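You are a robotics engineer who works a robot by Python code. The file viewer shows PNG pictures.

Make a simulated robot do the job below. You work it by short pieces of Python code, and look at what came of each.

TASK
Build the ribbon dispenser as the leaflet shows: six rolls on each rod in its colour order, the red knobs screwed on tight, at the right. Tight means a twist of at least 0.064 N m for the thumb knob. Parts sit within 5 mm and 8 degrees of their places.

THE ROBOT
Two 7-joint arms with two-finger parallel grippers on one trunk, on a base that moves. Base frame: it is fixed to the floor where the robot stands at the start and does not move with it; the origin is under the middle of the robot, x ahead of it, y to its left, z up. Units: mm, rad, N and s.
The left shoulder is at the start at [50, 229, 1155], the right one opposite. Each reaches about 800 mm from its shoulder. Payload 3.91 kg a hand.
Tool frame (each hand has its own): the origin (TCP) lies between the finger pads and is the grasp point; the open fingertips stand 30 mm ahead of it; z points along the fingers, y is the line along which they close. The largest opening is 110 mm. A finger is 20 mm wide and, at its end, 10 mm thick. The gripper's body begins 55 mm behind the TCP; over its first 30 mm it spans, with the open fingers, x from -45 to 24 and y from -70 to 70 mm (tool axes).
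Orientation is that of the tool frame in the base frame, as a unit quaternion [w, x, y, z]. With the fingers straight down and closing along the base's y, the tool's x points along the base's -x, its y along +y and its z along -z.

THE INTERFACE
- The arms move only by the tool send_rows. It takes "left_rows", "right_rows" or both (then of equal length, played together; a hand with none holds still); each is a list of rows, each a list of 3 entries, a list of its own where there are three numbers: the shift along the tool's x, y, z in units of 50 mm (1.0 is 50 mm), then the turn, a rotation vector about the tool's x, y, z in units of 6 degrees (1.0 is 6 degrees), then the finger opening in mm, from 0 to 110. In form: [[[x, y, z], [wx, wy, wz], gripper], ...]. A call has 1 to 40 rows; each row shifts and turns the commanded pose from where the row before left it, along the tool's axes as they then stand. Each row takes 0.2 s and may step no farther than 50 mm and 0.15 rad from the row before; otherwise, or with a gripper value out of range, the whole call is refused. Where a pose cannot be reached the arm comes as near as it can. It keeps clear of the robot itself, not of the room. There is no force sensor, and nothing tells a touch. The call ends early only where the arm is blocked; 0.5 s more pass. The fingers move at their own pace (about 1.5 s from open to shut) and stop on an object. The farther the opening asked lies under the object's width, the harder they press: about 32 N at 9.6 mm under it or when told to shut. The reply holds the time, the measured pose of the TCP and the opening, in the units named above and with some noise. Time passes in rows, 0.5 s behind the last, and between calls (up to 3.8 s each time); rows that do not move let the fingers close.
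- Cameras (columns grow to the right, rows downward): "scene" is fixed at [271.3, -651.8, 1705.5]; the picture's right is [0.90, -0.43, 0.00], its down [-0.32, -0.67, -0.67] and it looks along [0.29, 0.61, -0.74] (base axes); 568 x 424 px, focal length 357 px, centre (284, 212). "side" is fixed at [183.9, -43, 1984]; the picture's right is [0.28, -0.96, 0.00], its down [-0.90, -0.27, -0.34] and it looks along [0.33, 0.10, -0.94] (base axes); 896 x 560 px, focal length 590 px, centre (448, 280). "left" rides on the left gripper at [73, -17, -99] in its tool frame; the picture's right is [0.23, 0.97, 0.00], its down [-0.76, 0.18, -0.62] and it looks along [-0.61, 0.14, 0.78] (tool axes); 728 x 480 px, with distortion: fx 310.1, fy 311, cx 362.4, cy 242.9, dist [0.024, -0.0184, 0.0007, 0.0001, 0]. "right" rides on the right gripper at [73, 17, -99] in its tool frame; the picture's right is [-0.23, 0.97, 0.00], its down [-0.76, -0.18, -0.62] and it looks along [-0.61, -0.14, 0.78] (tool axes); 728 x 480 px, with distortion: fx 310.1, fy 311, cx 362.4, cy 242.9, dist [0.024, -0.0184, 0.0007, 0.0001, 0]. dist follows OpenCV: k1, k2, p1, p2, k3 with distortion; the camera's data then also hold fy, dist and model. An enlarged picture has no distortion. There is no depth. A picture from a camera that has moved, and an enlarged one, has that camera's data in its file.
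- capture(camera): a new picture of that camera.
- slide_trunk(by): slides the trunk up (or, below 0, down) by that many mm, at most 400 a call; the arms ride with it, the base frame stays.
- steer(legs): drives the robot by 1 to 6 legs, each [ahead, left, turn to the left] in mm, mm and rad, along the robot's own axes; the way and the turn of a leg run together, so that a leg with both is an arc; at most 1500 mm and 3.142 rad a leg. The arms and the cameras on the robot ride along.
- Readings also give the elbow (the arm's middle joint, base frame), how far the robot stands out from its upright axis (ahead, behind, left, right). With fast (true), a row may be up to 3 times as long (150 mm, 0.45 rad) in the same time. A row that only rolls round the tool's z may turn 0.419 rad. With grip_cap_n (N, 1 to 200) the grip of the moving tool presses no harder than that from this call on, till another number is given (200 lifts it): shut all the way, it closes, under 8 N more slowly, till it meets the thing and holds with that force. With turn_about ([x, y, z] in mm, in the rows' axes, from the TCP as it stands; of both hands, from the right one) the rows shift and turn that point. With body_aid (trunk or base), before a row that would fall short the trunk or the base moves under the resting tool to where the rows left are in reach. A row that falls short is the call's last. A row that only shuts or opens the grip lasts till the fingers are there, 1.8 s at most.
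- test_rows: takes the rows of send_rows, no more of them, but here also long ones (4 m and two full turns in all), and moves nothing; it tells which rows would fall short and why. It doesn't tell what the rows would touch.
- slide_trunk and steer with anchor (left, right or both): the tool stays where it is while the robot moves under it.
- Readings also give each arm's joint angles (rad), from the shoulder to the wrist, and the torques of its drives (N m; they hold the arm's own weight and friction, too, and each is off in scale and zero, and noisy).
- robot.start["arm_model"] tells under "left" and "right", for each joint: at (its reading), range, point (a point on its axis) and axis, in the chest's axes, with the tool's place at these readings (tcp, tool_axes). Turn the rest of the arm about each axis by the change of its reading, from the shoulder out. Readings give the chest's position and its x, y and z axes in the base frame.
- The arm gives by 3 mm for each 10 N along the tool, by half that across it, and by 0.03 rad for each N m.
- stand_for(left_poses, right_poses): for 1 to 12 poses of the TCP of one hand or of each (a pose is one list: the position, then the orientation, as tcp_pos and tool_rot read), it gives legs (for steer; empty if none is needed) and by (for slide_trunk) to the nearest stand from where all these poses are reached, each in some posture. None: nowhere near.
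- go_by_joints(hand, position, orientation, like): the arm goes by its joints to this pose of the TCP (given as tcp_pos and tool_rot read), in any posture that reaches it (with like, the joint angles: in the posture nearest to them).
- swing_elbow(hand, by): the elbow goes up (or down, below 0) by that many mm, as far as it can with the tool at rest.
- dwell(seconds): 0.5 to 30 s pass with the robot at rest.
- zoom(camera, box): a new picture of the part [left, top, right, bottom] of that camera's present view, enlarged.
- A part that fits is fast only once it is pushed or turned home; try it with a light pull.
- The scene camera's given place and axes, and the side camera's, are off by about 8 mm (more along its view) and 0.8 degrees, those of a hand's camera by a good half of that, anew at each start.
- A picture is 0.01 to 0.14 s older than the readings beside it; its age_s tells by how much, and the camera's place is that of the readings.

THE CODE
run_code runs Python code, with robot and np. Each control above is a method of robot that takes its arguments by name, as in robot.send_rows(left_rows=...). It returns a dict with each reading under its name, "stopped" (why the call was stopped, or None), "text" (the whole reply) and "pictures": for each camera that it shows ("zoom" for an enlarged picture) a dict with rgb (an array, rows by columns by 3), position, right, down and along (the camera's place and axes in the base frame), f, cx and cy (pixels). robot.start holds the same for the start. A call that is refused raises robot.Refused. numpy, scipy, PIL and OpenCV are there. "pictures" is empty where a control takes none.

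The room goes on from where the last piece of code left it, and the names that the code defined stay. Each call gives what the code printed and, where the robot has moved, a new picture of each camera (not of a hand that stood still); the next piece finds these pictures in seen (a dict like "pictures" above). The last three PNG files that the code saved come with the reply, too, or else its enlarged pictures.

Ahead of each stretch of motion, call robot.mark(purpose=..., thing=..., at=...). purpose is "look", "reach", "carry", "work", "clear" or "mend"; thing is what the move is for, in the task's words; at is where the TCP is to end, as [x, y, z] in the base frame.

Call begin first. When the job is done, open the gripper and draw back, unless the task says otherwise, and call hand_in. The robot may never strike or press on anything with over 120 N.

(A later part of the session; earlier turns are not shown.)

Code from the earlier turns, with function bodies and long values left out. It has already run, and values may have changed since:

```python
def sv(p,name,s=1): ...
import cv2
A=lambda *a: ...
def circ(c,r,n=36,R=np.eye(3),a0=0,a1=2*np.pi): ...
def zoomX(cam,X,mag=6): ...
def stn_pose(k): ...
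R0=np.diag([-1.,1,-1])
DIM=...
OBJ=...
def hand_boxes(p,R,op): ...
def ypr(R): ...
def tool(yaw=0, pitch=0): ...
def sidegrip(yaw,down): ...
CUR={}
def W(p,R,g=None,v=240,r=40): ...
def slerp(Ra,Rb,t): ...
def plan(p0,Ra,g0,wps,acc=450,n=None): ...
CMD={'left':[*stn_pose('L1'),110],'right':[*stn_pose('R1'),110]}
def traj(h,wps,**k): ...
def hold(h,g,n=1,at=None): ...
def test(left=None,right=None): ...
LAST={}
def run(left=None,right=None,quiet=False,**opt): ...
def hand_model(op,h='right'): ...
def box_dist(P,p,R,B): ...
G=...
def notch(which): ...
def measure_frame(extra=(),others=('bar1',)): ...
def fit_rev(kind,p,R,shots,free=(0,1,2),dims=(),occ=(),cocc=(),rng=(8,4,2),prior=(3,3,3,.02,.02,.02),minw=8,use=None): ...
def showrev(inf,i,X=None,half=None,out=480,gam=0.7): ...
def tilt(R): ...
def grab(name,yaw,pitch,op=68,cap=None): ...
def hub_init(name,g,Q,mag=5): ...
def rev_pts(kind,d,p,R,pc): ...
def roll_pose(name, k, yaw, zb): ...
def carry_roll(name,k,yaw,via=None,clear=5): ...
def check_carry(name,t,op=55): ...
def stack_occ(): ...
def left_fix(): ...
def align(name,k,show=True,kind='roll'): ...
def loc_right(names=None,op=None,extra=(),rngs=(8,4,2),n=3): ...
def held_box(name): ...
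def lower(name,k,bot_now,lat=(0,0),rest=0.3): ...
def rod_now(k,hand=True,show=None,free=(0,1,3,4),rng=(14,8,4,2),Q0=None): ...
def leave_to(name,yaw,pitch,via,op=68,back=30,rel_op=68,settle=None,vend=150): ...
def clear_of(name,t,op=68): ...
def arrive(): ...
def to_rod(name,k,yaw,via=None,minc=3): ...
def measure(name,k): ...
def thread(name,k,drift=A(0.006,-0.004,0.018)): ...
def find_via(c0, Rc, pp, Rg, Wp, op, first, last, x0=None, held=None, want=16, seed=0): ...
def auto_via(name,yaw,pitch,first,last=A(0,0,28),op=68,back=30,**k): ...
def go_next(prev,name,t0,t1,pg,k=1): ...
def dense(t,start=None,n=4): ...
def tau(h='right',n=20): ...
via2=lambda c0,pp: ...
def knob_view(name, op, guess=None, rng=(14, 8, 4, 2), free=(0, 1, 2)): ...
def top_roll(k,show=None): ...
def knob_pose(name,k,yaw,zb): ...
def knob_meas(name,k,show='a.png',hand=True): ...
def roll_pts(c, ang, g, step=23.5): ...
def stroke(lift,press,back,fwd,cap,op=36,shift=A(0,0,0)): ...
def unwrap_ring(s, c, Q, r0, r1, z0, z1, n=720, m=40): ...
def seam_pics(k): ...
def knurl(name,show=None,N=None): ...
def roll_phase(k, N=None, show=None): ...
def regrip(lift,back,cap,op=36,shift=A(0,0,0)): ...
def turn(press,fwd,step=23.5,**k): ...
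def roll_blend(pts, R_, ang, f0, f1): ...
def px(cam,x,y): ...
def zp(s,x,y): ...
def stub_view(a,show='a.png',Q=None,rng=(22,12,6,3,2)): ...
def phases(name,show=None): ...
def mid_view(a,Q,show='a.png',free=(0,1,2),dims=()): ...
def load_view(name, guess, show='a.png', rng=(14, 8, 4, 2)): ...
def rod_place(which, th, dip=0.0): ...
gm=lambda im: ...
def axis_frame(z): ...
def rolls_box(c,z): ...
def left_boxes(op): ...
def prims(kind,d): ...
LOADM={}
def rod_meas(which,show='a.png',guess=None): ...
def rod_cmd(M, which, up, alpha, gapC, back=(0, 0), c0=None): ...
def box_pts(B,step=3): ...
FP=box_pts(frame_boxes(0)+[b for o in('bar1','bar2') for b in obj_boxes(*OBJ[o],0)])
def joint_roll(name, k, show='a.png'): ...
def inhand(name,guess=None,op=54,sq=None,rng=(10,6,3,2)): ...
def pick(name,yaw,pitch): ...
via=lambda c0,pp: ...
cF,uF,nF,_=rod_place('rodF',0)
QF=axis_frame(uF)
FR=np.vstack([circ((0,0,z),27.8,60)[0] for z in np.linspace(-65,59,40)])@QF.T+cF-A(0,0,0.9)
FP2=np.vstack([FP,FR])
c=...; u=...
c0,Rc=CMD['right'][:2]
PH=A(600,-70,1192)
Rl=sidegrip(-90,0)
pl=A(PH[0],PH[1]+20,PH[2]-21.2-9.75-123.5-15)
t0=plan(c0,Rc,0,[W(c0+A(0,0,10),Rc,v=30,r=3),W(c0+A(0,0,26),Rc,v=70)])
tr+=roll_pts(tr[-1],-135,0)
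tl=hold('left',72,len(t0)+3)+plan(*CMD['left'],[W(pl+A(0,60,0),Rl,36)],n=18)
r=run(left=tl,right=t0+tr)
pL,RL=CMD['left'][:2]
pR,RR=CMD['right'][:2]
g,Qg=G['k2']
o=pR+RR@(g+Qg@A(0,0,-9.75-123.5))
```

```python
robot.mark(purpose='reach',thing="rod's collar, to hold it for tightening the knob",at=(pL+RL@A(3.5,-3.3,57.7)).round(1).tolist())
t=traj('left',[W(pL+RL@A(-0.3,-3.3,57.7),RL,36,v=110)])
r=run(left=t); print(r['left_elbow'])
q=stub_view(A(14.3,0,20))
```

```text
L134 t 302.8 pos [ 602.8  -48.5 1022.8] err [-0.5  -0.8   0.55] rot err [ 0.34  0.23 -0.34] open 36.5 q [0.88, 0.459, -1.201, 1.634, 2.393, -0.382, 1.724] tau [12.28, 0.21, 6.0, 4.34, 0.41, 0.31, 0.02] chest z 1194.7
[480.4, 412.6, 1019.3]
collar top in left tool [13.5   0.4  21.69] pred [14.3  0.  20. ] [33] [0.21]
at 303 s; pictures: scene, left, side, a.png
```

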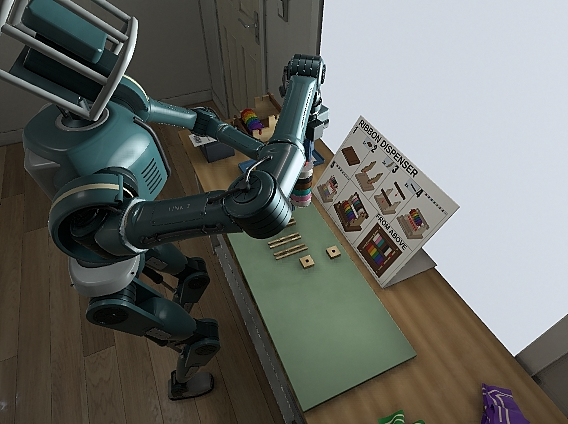

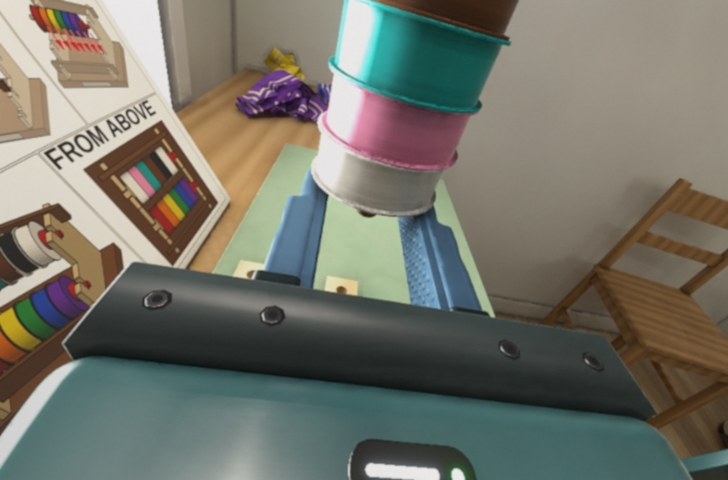

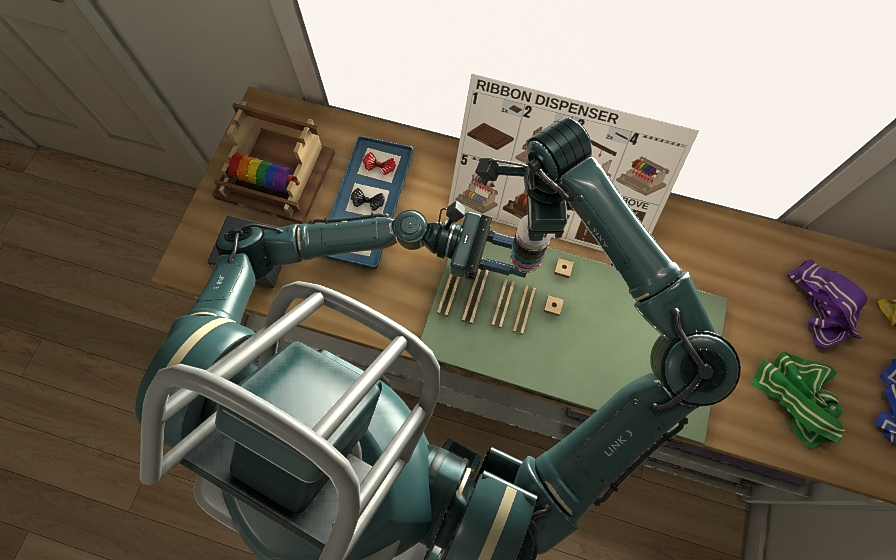

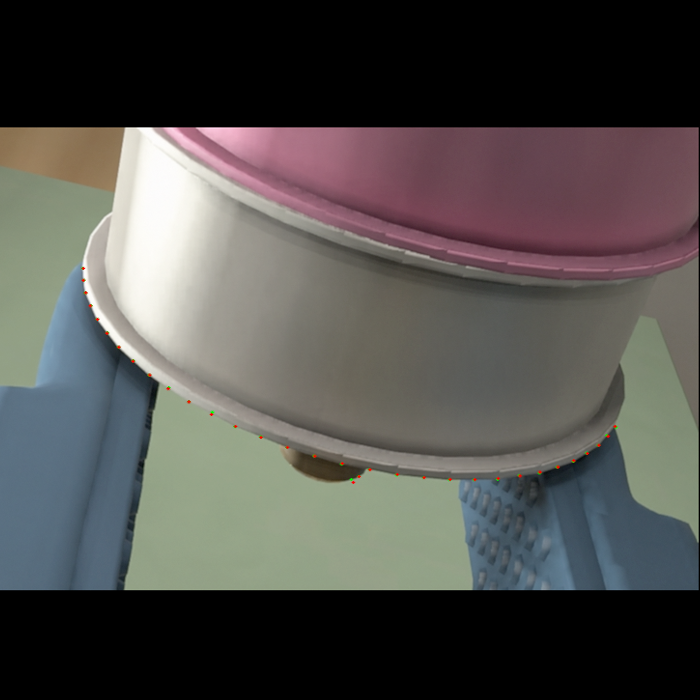

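```python
pL,RL=CMD['left'][:2]
t=traj('left',[W(pL+RL@A(3.3,0.2,1.3),RL,36,v=25)]); t+=hold('left',0,at=t[-1])
r=run(left=t,grip_cap_n=200); print(r['left_opening']); assert 19<r['left_opening']<25
phases('k2'); k0=knurl('k2',N=24)[0][2]
for i in range(3):
    r=turn(0,67.5,step=14,grip_cap_n=10); print('left',r['left_opening']); phases('k2'); k1=knurl('k2',N=24)[0][2]
    dk=(k1-k0+7.5)%15-7.5; print('knurl shift',dk)
    if abs(dk)>2: break
```

```text
L135 t 303.7 pos [ 601.7  -50.2 1023.5] err [-1.4  -1.2  -2.05] rot err [ 0.06 -0.4  -0.29] open 22.6 q [0.883, 0.457, -1.199, 1.639, 2.389, -0.379, 1.724] tau [12.13, -0.99, 6.84, 3.97, 0.46, 0.22, -0.02] chest z 1194.7
22.6
knob in tool [-0.08  0.09 20.65] d [ 0.17  0.01 -0.17] axis [-0.37 -0.  ] [52] [0.4]
knurl (count, amp, phase deg) [(24, np.float64(0.148), 6.65), (24, np.float64(0.021), 6.88), (24, np.float64(0.148), 6.64), (24, np.float64(0.022), 6.87)]
   roll under knob [-0.52 -0.2  13.51] | roll phase in hand 1.44 (amp 0.025) | knurl 6.65
knurl (count, amp, phase deg) [(24, np.float64(0.148), 6.65), (24, np.float64(0.022), 6.87), (24, np.float64(0.148), 6.65), (24, np.float64(0.022), 6.76)]
R136 t 305.6 pos [ 601.8  -70.6 1189.9] err [ 1.8 -0.6 -2.1] rot err [ 0.04 -0.11  0.14] open 23.7 q [2.046, 0.478, -1.662, 1.492, -1.162, 1.731, 0.202] tau [13.65, -0.95, 6.04, -2.01, 0.19, 0.13, -0.02] chest z 1194.8
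[3.142, -3.142]
left 22.5
knob in tool [-0.26  0.06 20.89] d [-0.18 -0.02  0.24] axis [-0.26 -0.19] [54] [0.46]
knurl (count, amp, phase deg) [(24, np.float64(0.153), 6.73), (24, np.float64(0.107), 6.62), (24, np.float64(0.153), 6.73), (24, np.float64(0.107), 6.65)]
   roll under knob [-0.77  0.36 13.76] | roll phase in hand 9.33 (amp 0.018) | knurl 6.73
knurl (count, amp, phase deg) [(24, np.float64(0.154), 6.72), (24, np.float64(0.107), 6.62), (24, np.float64(0.153), 6.73), (24, np.float64(0.107), 6.61)]
knurl shift 0.0699999999999994
R137 t 307.2 pos [ 601.2  -70.2 1189.2] err [ 1.2 -0.2 -2.8] rot err [-0.31 -0.28 -0.07] open 23.7 q [2.162, 0.461, -1.826, 1.501, -1.058, 1.637, 1.342] tau [12.61, -0.72, 5.45, -2.64, 0.41, 0.24, -0.07] chest z 1194.3
[1.92, -4.363]
left 22.5
knob in tool [-0.31  0.06 20.9 ] d [-0.05 -0.    0.01] axis [-0.84 -0.33] [55] [0.4]
knurl (count, amp, phase deg) [(24, np.float64(0.152), 7.07), (24, np.float64(0.112), 6.74), (24, np.float64(0.152), 7.07), (24, np.float64(0.11), 6.73)]
   roll under knob [-0.05  0.46 13.86] | roll phase in hand 5.17 (amp 0.035) | knurl 7.07
knurl (count, amp, phase deg) [(24, np.float64(0.152), 7.07), (24, np.float64(0.111), 6.74), (24, np.float64(0.152), 7.07), (24, np.float64(0.111), 6.73)]
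knurl shift 0.41999999999999993
R138 t 308.8 pos [ 600.8  -70.7 1189.2] err [ 0.8 -0.7 -2.8] rot err [-0.26 -0.23 -0.15] open 25.1 q [2.272, 0.429, -1.993, 1.504, -0.944, 1.541, 2.461] tau [13.32, 0.13, 4.02, -3.39, -0.01, 0.15, 0.06] chest z 1196.1
[0.873, -5.585]
left 22.5
knob in tool [ 1.05  0.16 21.32] d [1.36 0.1  0.42] axis [-0.84  0.12] [60] [0.39]
knurl (count, amp, phase deg) [(24, np.float64(0.151), -1.58), (24, np.float64(0.063), -0.54), (24, np.float64(0.15), -1.55), (24, np.float64(0.065), -0.53)]
   roll under knob [ 0.12 -0.46 13.29] | roll phase in hand 1.99 (amp 0.035) | knurl 13.42
knurl (count, amp, phase deg) [(24, np.float64(0.151), -1.56), (24, np.float64(0.063), -0.56), (24, np.float64(0.151), -1.56), (24, np.float64(0.063), -0.57)]
knurl shift 6.789999999999999
at 309 s; pictures: scene, right, left, side, 1227_zoom.png, 1228_zoom.png, 1229_zoom.png
```

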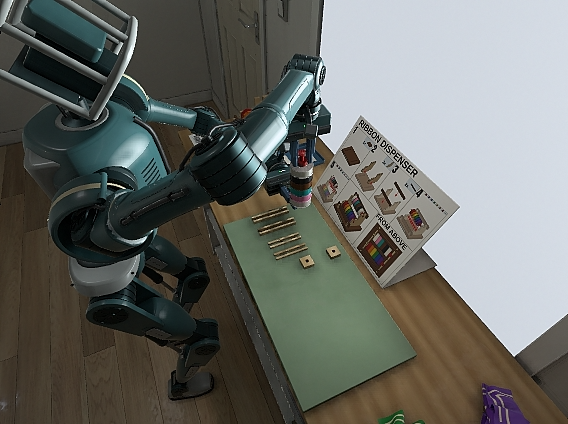

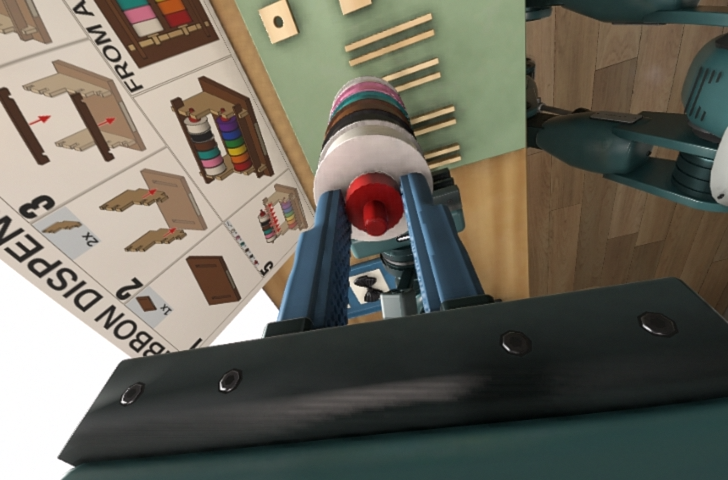

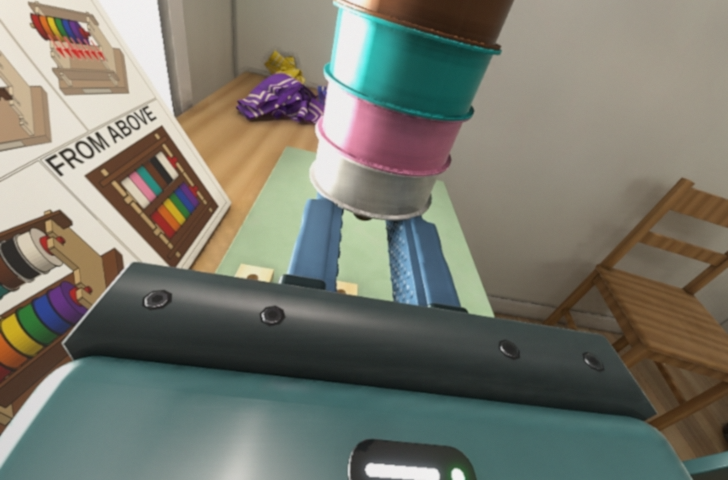

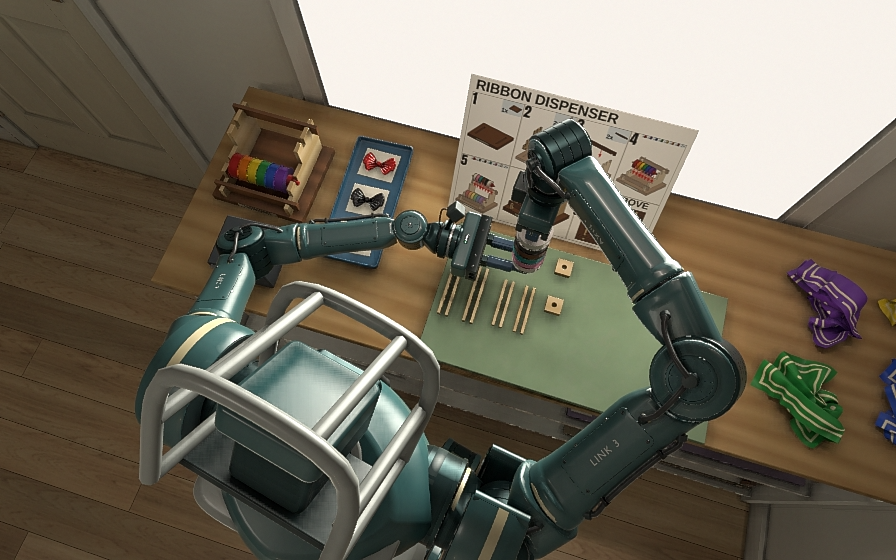

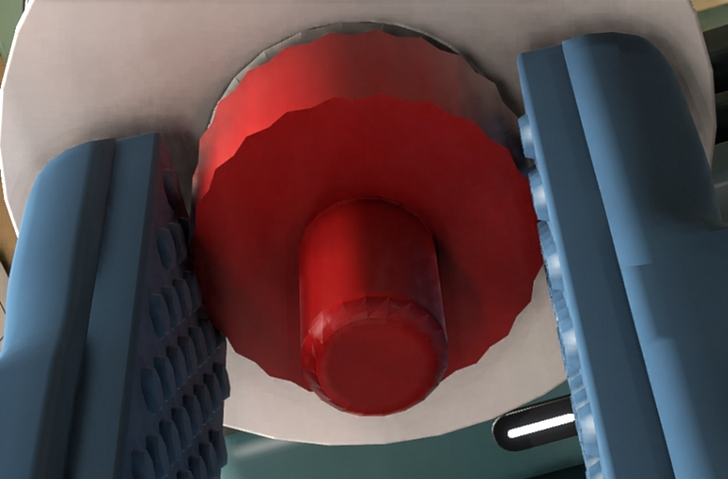

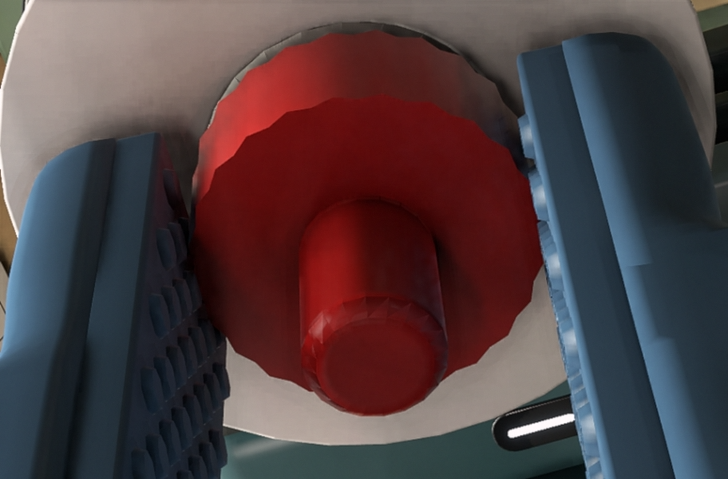

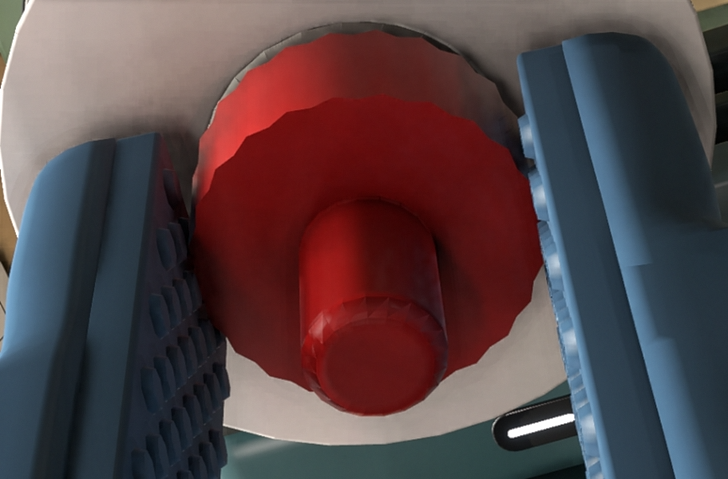

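```python
q=stub_view(A(11,0,20.5),show=None)
pL,RL=CMD['left'][:2]; tg=pL+RL@A(q[0]+59.7-0.5,0.3,q[2]-22.3); print(tg-pL)
robot.mark(purpose='reach',thing='rear rod with its six rolls',at=tg.round(1).tolist())
r=run(left=hold('left',72),right=hold('right',0),grip_cap_n=16,quiet=True); print(r['left_opening'],r['right_opening'])
assert r['left_opening']>64
r=run(left=plan(pL,RL,72,[W(tg,RL,72,v=130)])); print(r['left_elbow'],r['right_opening'])
DIM['mid']['rr']=26.4
qm,Qm=mid_view(A(0.5,0,22),RL.T)
OCC_L=[(RL.T@(p-CMD['left'][0]),RL.T@R,lo,hi) for p,R,lo,hi in hand_boxes(*CMD['right'][:2],25)[2:]]
qk,inf=load_view('k2',(A(74,0,22),RL.T),rng=(30,16,8,4,2)); sv(showrev(inf,0,half=25,out=500),'b.png')
```

```text
collar top in left tool [11.3  -0.34 23.12] pred [11.   0.  20.5] [39] [0.54]
[-0.3  -0.82 70.5 ]
72.0 24.4
L140 t 311.3 pos [ 602.3  -50.8 1095.4] err [-0.5  -0.98 -0.65] rot err [-0.06 -0.17 -0.17] open 72.0 q [1.091, 0.503, -1.283, 1.735, 2.379, -0.286, 1.939] tau [12.21, -0.6, 7.42, 2.36, 0.33, 0.33, -0.02] chest z 1196.1
[507.7, 421.1, 1069.5] 24.4
stack middle in left tool [-1.09  2.28 19.87] {'rr': 26.4} [124] [0.66]
knob in left tool [72.44  1.88 18.8 ] [39] [0.42]
at 311 s; pictures: scene, left, side, a.png, b.png
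```

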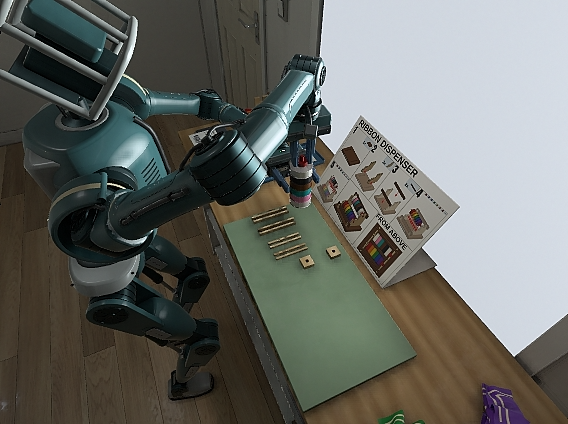

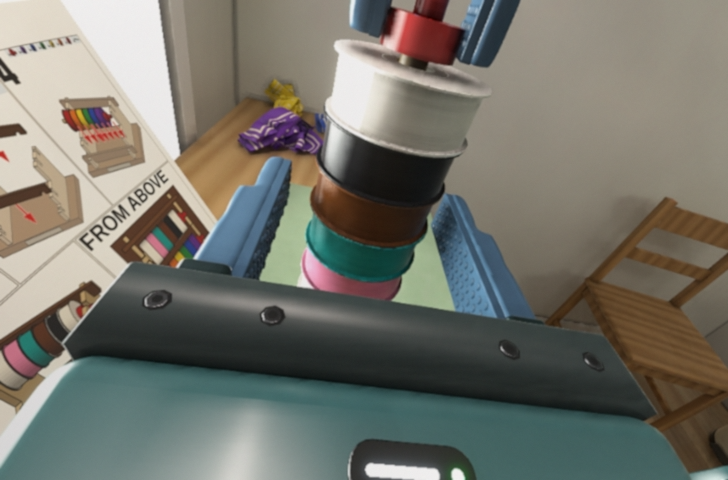

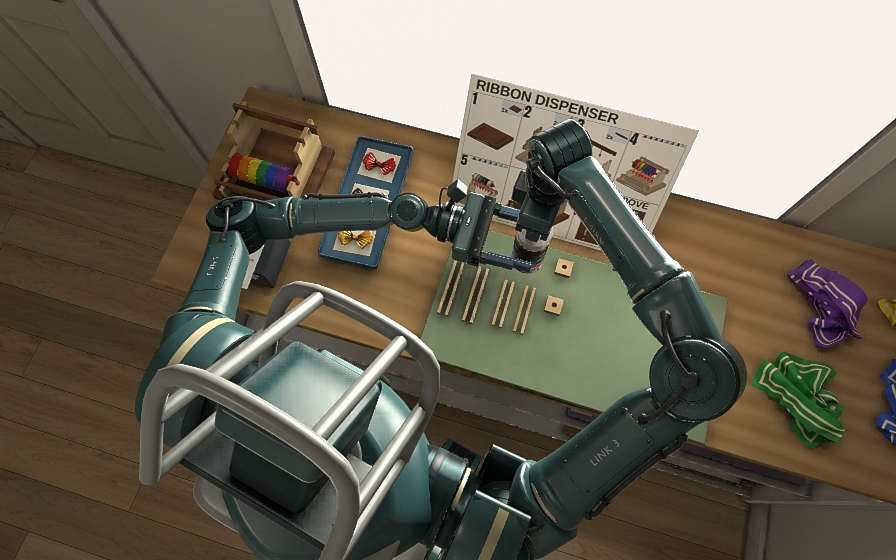

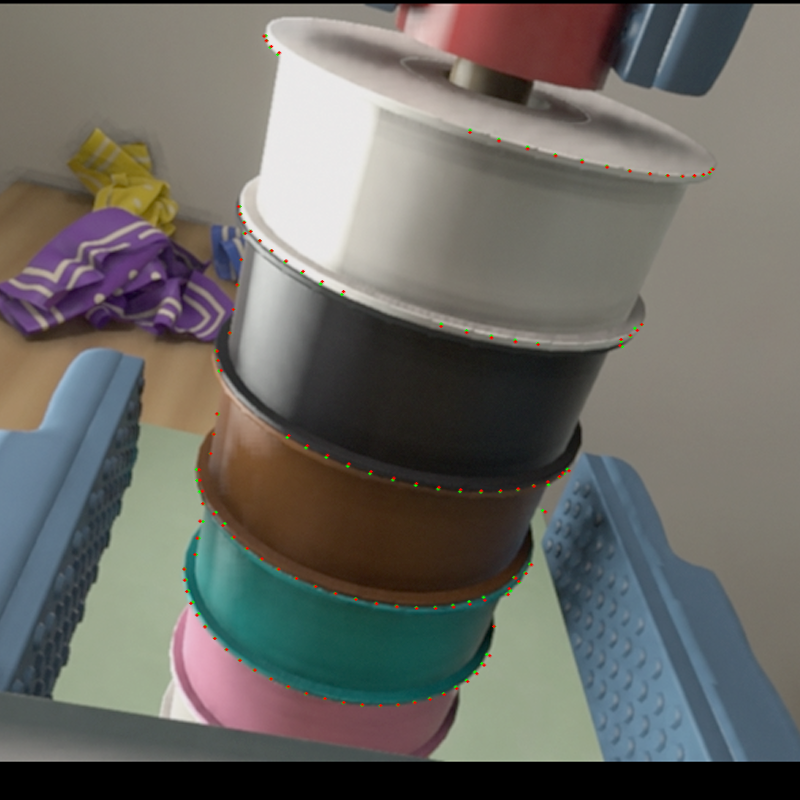

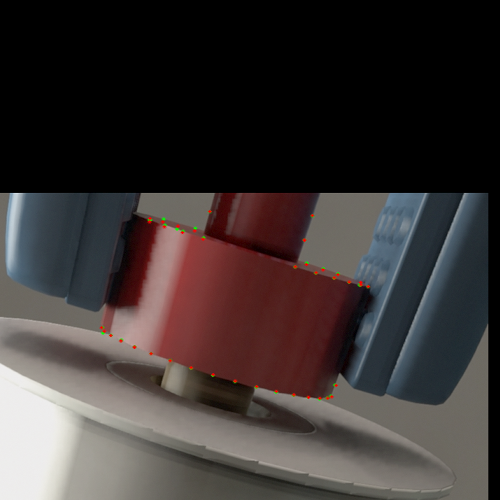

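```python
pL,RL=CMD['left'][:2]; p1=pL+RL@A(-1.5,1.9,-2.2)
t=[((pL+p1)/2,RL,72),(p1,RL,66)]+[(p1,RL,0)]+[(p1+A(0,0,1.5),RL,0),(p1+A(0,0,3),RL,0)]
r=run(left=t,grip_cap_n=14)
qm,Qm=mid_view(A(0.5,0,22),RL.T)
OCC_L=[(RL.T@(p-CMD['left'][0]),RL.T@R,lo,hi) for p,R,lo,hi in hand_boxes(*CMD['right'][:2],25)[2:]]
qk,inf=load_view('k2',(A(71,0,21),RL.T),rng=(30,16,8,4,2)); sv(showrev(inf,0,half=25,out=500),'b.png')
GM=A(0.5,0,22)
c,u,n,Rp=rod_place('rodR',-47,0)
pL,RL=CMD['left'][:2]; ph=c+A(0,0,48)-Rp@GM
wl=[W(pL+A(0,70,0),RL,r=50),W(A(680,330,1115),slerp(RL,Rp,0.65),r=110),W(ph+A(0,0,70),Rp,r=45),W(ph,Rp,v=150)]
tl=hold('left',0,3)+traj('left',wl); print(len(tl),test(left=tl+[(ph-A(0,0,49),Rp,0),(ph-A(0,0,49)-Rp[:,2]*70,Rp,60)]))
def load_pts(p,R): return np.vstack([circ((0,0,z),r_,24)[0] for z,r_ in[(z,27.8) for z in np.linspace(-64,60,12)]+[(-68,11.7),(-82,5),(70,12.7),(84,5)]])@axis_frame(R[:,0]).T+p+R@GM
from scipy.spatial import cKDTree
KT=cKDTree(FP2)
print([(int(box_dist(FP2,p,R,hand_model(53,'left')).min()),int(KT.query(load_pts(p,R))[0].min())) for p,R,g in tl[8:]])
c0,Rc=CMD['right'][:2]; print(c0,ypr(Rc@R0.T),LAST['right_joint angles'],robot.start['right_tcp_pos'],robot.start['left_tcp_pos'])
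```

```text
L141 t 313.7 pos [ 599.6  -49.7 1096. ] err [-1.3  -2.08 -1.55] rot err [-0.11 -0.11 -0.  ] open 53.7 q [1.094, 0.515, -1.288, 1.754, 2.377, -0.278, 1.948] tau [13.05, -0.29, 6.84, 3.8, 0.35, 0.41, 0.04] chest z 1196.1
stack middle in left tool [ 0.43 -0.04 21.63] {'rr': 26.4} [100] [0.47]
knob in left tool [72.23 -0.69 20.67] [39] [0.34]
21 every row is in reach
[(208, 277), (210, 237), (205, 193), (194, 153), (185, 120), (155, 96), (120, 79), (93, 81), (83, 85), (79, 70), (61, 39), (48, 16), (46, 8)]
[ 600.  -70. 1192.] [83.5  0.   0. ] [2.272, 0.429, -1.991, 1.503, -0.942, 1.543, 2.461] [318.0, -150.8, 1182.6] [315.0, 159.5, 1130.9]
at 314 s; pictures: scene, left, side, a.png, b.png
```

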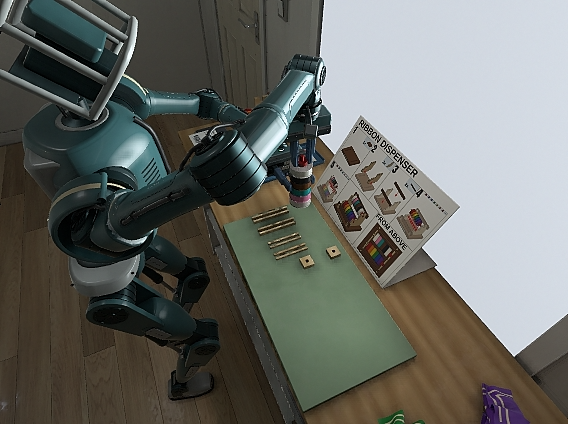

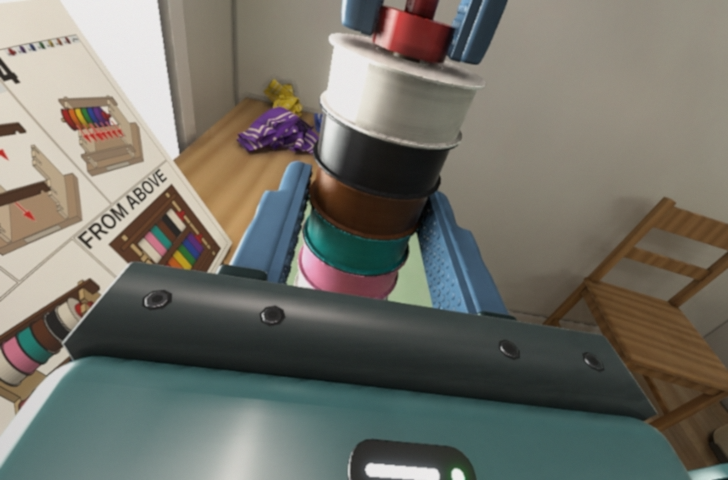

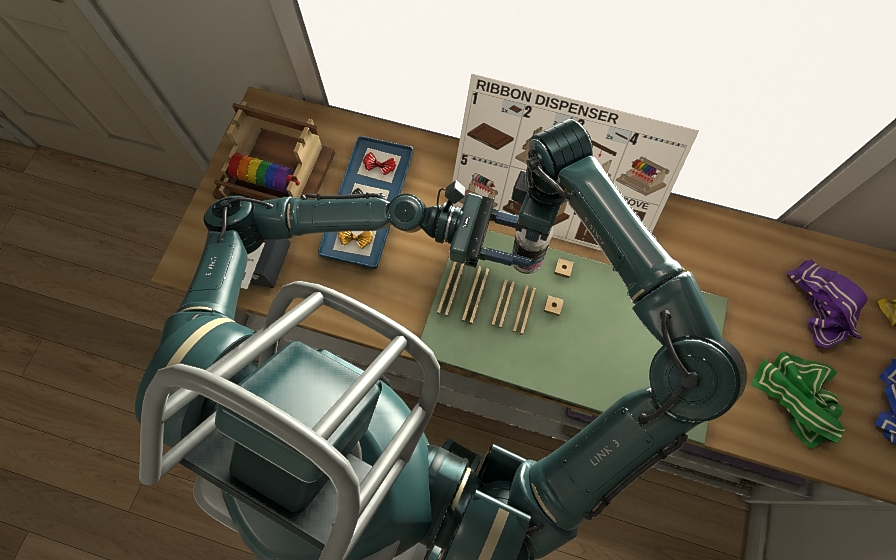

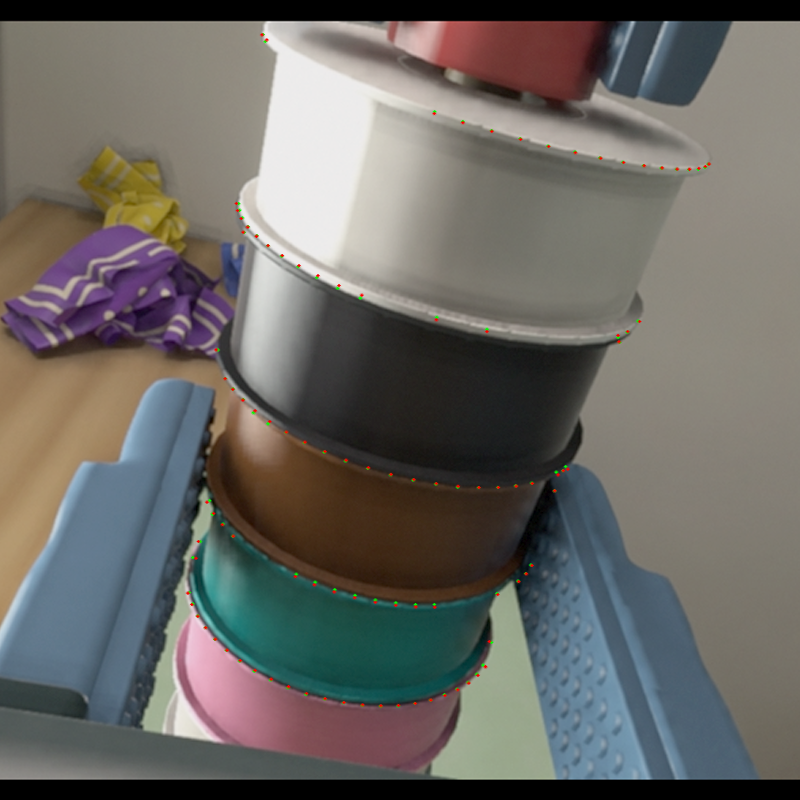

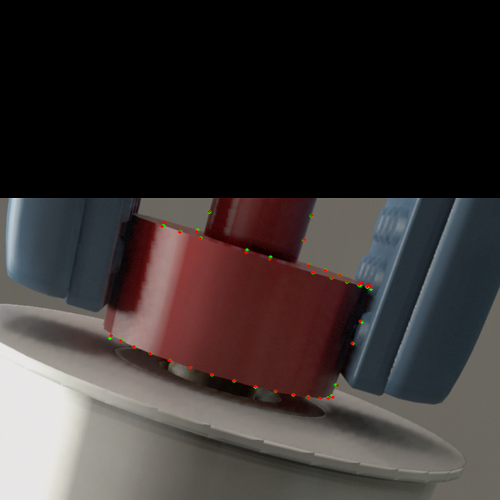

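```python
ph=c+A(0,0,60)-Rp@GM
wl=[W(pL+A(0,70,0),RL,r=50),W(A(680,330,1120),slerp(RL,Rp,0.65),r=110),W(ph+A(0,0,62),Rp,r=45),W(ph,Rp,v=150)]
tl=hold('left',0,3)+traj('left',wl)
c0,Rc=CMD['right'][:2]; y0=ypr(Rc@R0.T)[0]-360
wr=[W(c0+A(0,0,30),Rc,50,v=150,r=14),W(A(570,-190,1200),tool(y0+25,0),68,r=70),W(A(480,-380,1060),tool(y0+70,0),68)]
tr=traj('right',wr); tr=[(p,R,max(g,50)) for p,R,g in tr]
tx=test(left=tl,right=tr); print(tx,len(tl),len(tr)); assert 'every' in tx
robot.mark(purpose='clear',thing='red knob',at=[480,-380,1060])
r=run(right=hold('right',42),quiet=True); print(r['left_opening'],r['right_opening'])
OCC_L=[]; q,inf=load_view('k2',(A(70.5,-0.5,20.7),RL.T),rng=(24,14,8,4,2)); assert abs(q[0]-70.5)<3
robot.mark(purpose='carry',thing='rear rod with its six rolls',at=(ph-A(0,0,60)).round(1).tolist())
r=run(left=tl,right=tr); print(r['left_elbow'],r['right_elbow'])
X=A(750,505,960); s1=zoomX('scene',X); s2=zoomX('side',X)
sv(gm(cv2.resize(s1['rgb'],None,fx=1.8,fy=1.8,interpolation=cv2.INTER_CUBIC)),'b.png'); sv(gm(s2['rgb']),'c.png')
```

```text
every row is in reach 21 12
53.5 42.4
knob in left tool [70.44 -0.74 21.25] [54] [0.31]
L143 t 318.8 pos [ 742.8  502.6 1020.1] err [-1.96 -1.2  -2.21] rot err [-0.14  0.15 -0.21] open 53.5 q [1.433, 1.48, -1.574, 1.799, 1.037, -0.73, 2.269] tau [8.5, 1.02, 7.62, 0.37, -0.18, 0.73, -0.04] chest z 1197.6
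R143 t 318.8 pos [ 480.8 -380.5 1058.6] err [ 0.8 -0.5 -1.4] rot err [-0.16 -0.2  -0.1 ] open 68.4 q [2.192, 1.393, -2.107, 1.806, -1.454, 1.62, 0.698] tau [7.72, -6.26, 5.87, -0.56, -0.07, 0.07, -0.02] chest z 1197.6
[331.6, 625.6, 1189.6] [183.4, -428.2, 1233.1]
at 319 s; pictures: scene, right, left, side, b.png, c.png
```

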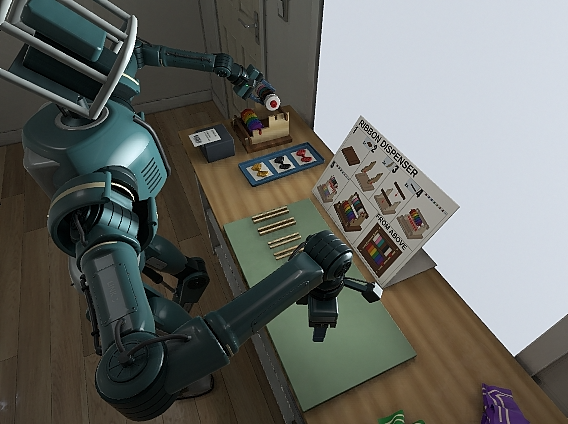

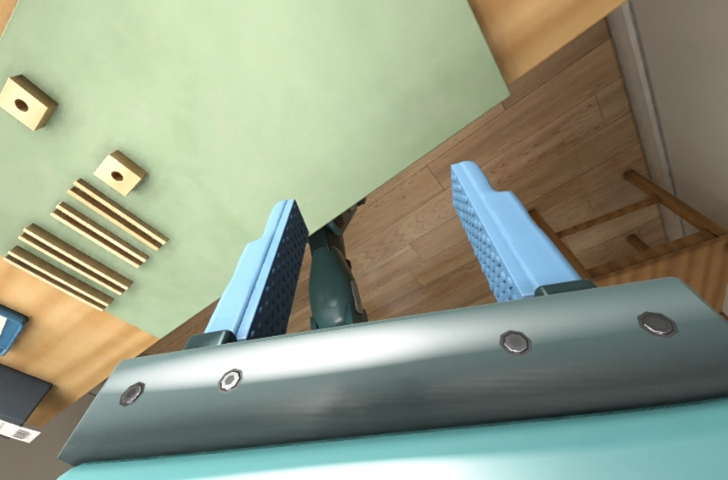

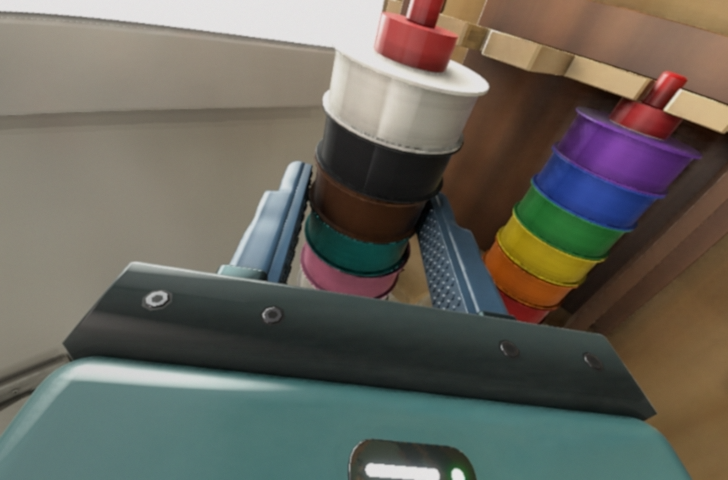

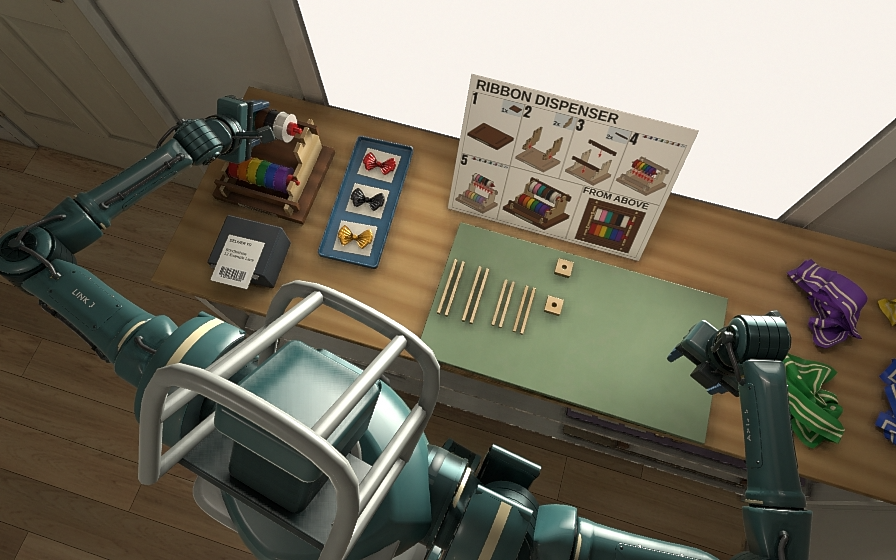

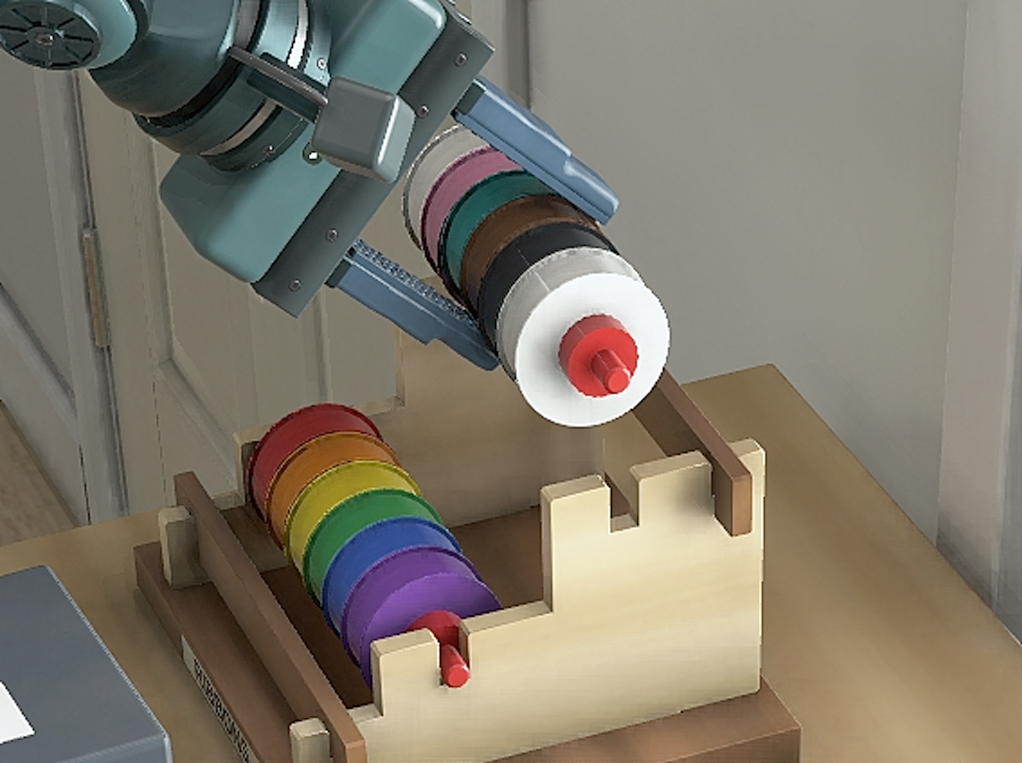

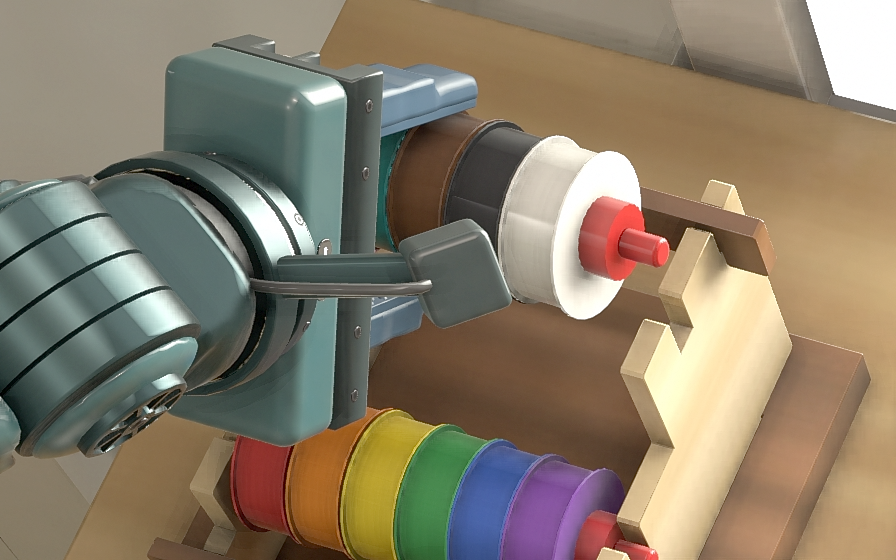

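```python
p_,R_=stn_pose(CUR['left']); EXTRA=rolls_box(cF,uF)
old=(notch('rodR'),{k:OBJ[k] for k in('base','pan1','pan2')})
sh=measure_frame(extra=left_boxes(53)+rolls_box(p_+R_@GM,R_[:,0])+EXTRA+[(p_,R_,A(-55,-55,-300),A(55,55,-120))],others=('bar1','bar2'))
print(np.array(notch('rodR'))-np.array(old[0]))
LOADM['k']=(A(70.5,-0.5,19),np.array([[0,0,1.],[0,-1,0],[1,0,0]]))
M=rod_meas('rodR')
```

```text
base [-0.04  0.05  0.  ] [-0.06  0.    0.  ] [25, 187, 204, 264, 255, 260, 74, 224] [0.33, 0.64, 0.21, 0.69, 0.3, 0.69, 0.23, 0.62]
pan1 [-0.68 -0.41  0.8 ] [-0.27 -0.03  0.62] [33, 69, 8, 64, 31, 68, 0, 71] [0.23, 0.22, 0.18, 0.22, 0.24, 0.23, None, 0.32]
pan2 [-0.08 -0.28  0.67] [-0.23 -0.2   0.08] [133, 221, 189, 220, 173, 219, 138, 220] [0.31, 0.46, 0.27, 0.51, 0.29, 0.51, 0.27, 0.42]
[[-0.03 -0.45 -0.01]
 [-0.01 -0.03  0.  ]]
in hand [69.87  0.23 18.63] [0.87 0.39] [0.33] | axis by ends [-1.33 -1.23] by knob [-0.53 -0.76] len 133.3 [84, 75] [0.35, 0.38] [1, 0] [0.17, None]
pin: back -4.99 up 58.94 | stub: back -1.56 up 62.10 | gap at knob -3.91, at collar 4.32 (inner width 137.79)
at 319 s; pictures: a.png
```

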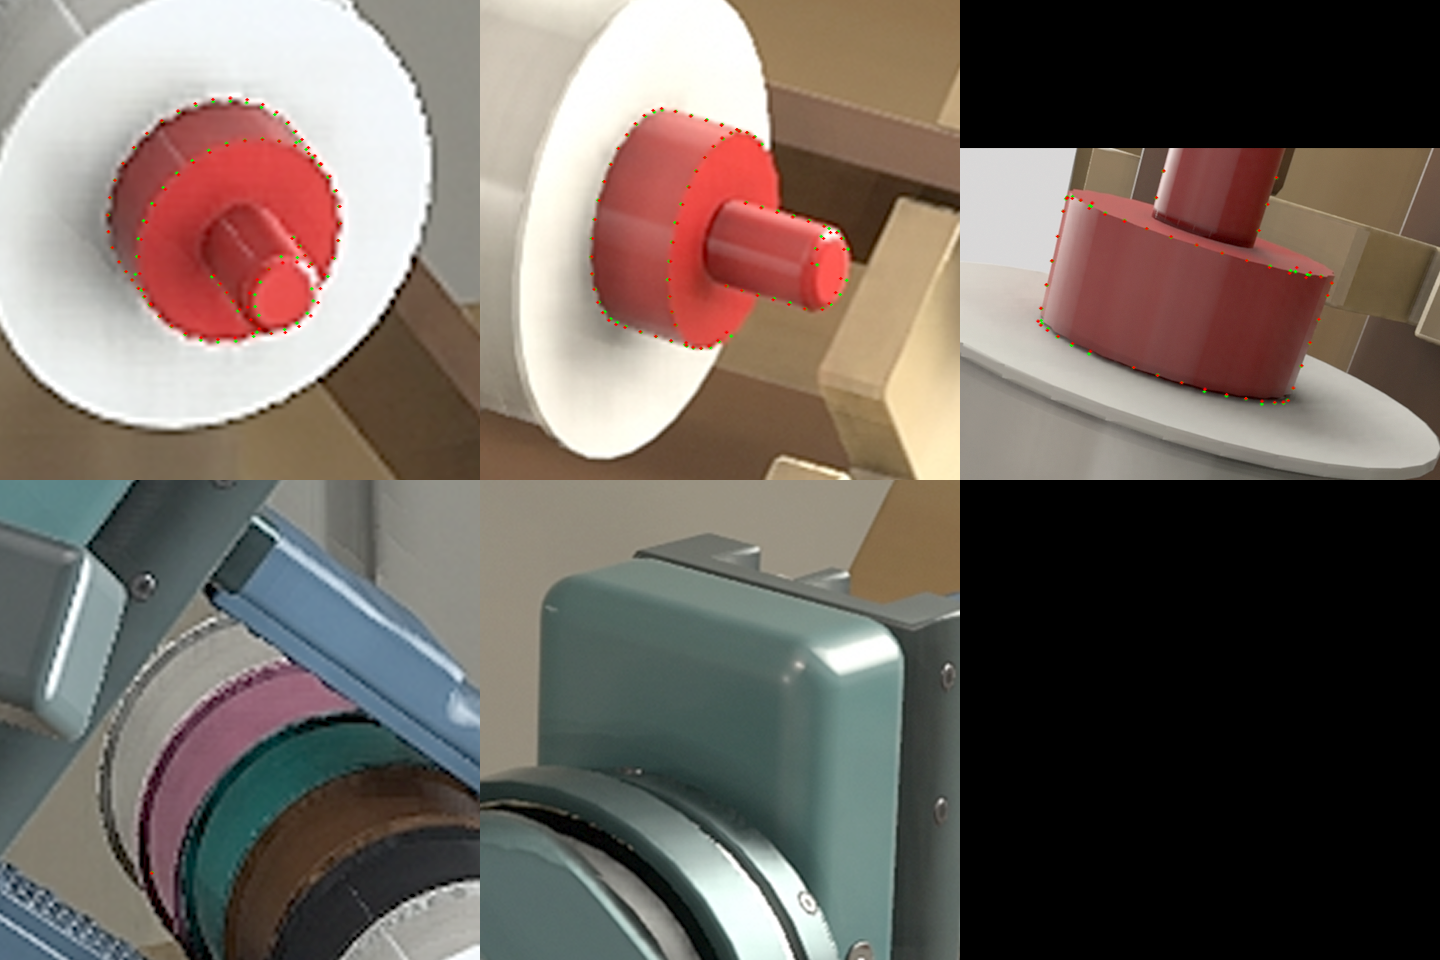

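```python
import inspect
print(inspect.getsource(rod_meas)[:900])
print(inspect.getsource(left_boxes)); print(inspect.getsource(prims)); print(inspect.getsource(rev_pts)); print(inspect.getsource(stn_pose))
print({k:DIM[k] for k in ('knob','end','mid','roll','stub','panel')})
print(CMD['left'], stn_pose(CUR['left']), M)
```

```text
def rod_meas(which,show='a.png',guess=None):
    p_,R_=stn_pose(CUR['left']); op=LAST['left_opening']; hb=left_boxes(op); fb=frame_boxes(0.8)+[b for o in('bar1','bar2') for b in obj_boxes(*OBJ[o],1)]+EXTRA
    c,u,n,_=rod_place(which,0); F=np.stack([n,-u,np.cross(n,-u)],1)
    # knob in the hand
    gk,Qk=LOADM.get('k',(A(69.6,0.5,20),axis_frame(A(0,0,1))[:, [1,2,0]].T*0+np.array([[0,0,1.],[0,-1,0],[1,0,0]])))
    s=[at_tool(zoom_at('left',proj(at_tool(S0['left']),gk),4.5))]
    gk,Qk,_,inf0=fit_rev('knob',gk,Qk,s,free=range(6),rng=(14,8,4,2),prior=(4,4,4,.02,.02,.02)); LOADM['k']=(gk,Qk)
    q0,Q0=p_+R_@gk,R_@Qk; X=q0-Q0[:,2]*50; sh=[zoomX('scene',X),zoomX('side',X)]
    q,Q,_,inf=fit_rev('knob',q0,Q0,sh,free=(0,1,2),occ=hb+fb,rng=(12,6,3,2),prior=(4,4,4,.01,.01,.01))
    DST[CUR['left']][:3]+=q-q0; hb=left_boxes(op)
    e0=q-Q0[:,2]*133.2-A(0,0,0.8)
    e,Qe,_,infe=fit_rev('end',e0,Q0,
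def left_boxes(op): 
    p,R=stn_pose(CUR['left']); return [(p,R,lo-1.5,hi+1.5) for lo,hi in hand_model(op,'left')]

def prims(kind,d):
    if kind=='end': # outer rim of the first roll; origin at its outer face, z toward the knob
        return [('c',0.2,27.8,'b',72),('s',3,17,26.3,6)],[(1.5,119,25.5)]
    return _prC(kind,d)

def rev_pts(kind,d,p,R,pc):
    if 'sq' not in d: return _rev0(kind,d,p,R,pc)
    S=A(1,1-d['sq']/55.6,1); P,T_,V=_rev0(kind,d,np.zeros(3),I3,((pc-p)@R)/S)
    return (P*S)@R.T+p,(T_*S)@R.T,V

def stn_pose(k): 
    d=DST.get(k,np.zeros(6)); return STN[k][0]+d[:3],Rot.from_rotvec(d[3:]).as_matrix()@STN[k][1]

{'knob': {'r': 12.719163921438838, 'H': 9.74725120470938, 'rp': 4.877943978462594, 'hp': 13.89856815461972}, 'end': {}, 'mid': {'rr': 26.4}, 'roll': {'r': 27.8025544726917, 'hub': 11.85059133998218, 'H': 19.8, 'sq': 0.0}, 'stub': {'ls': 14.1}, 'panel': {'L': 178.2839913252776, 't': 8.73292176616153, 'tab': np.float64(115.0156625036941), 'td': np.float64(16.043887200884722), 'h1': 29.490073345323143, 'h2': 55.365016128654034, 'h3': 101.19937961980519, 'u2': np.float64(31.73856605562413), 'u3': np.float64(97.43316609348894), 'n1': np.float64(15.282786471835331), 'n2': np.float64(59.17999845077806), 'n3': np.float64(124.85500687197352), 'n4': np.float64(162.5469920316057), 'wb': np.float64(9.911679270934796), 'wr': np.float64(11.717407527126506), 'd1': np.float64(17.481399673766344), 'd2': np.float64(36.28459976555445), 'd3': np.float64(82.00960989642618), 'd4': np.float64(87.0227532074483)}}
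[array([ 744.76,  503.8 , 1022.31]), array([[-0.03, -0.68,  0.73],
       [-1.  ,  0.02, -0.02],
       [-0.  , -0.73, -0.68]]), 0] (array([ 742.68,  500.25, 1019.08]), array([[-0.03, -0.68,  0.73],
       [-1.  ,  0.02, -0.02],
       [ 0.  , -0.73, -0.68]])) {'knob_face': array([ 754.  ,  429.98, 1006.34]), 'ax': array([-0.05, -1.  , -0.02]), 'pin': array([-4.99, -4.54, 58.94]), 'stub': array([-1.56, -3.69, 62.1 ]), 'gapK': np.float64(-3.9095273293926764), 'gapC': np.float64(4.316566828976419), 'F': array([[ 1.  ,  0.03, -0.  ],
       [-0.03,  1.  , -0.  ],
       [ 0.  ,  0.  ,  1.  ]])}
at 319 s; pictures: none, as the robot has not moved
```

```python
q=M['knob_face']; ax=M['ax']; mid=q-ax*68
s1=zoomX('scene',mid,5); s2=zoomX('side',mid,5); s3=robot.capture(camera='left')['pictures']['left']
from PIL import Image
Image.fromarray(s1['rgb']).save('a.png'); Image.fromarray(s2['rgb']).save('b.png'); Image.fromarray(s3['rgb']).save('c.png'); print(s1['rgb'].shape,s2['rgb'].shape)
```

```text
(424, 568, 3) (560, 896, 3)
at 319 s; pictures: a.png, b.png, c.png
```

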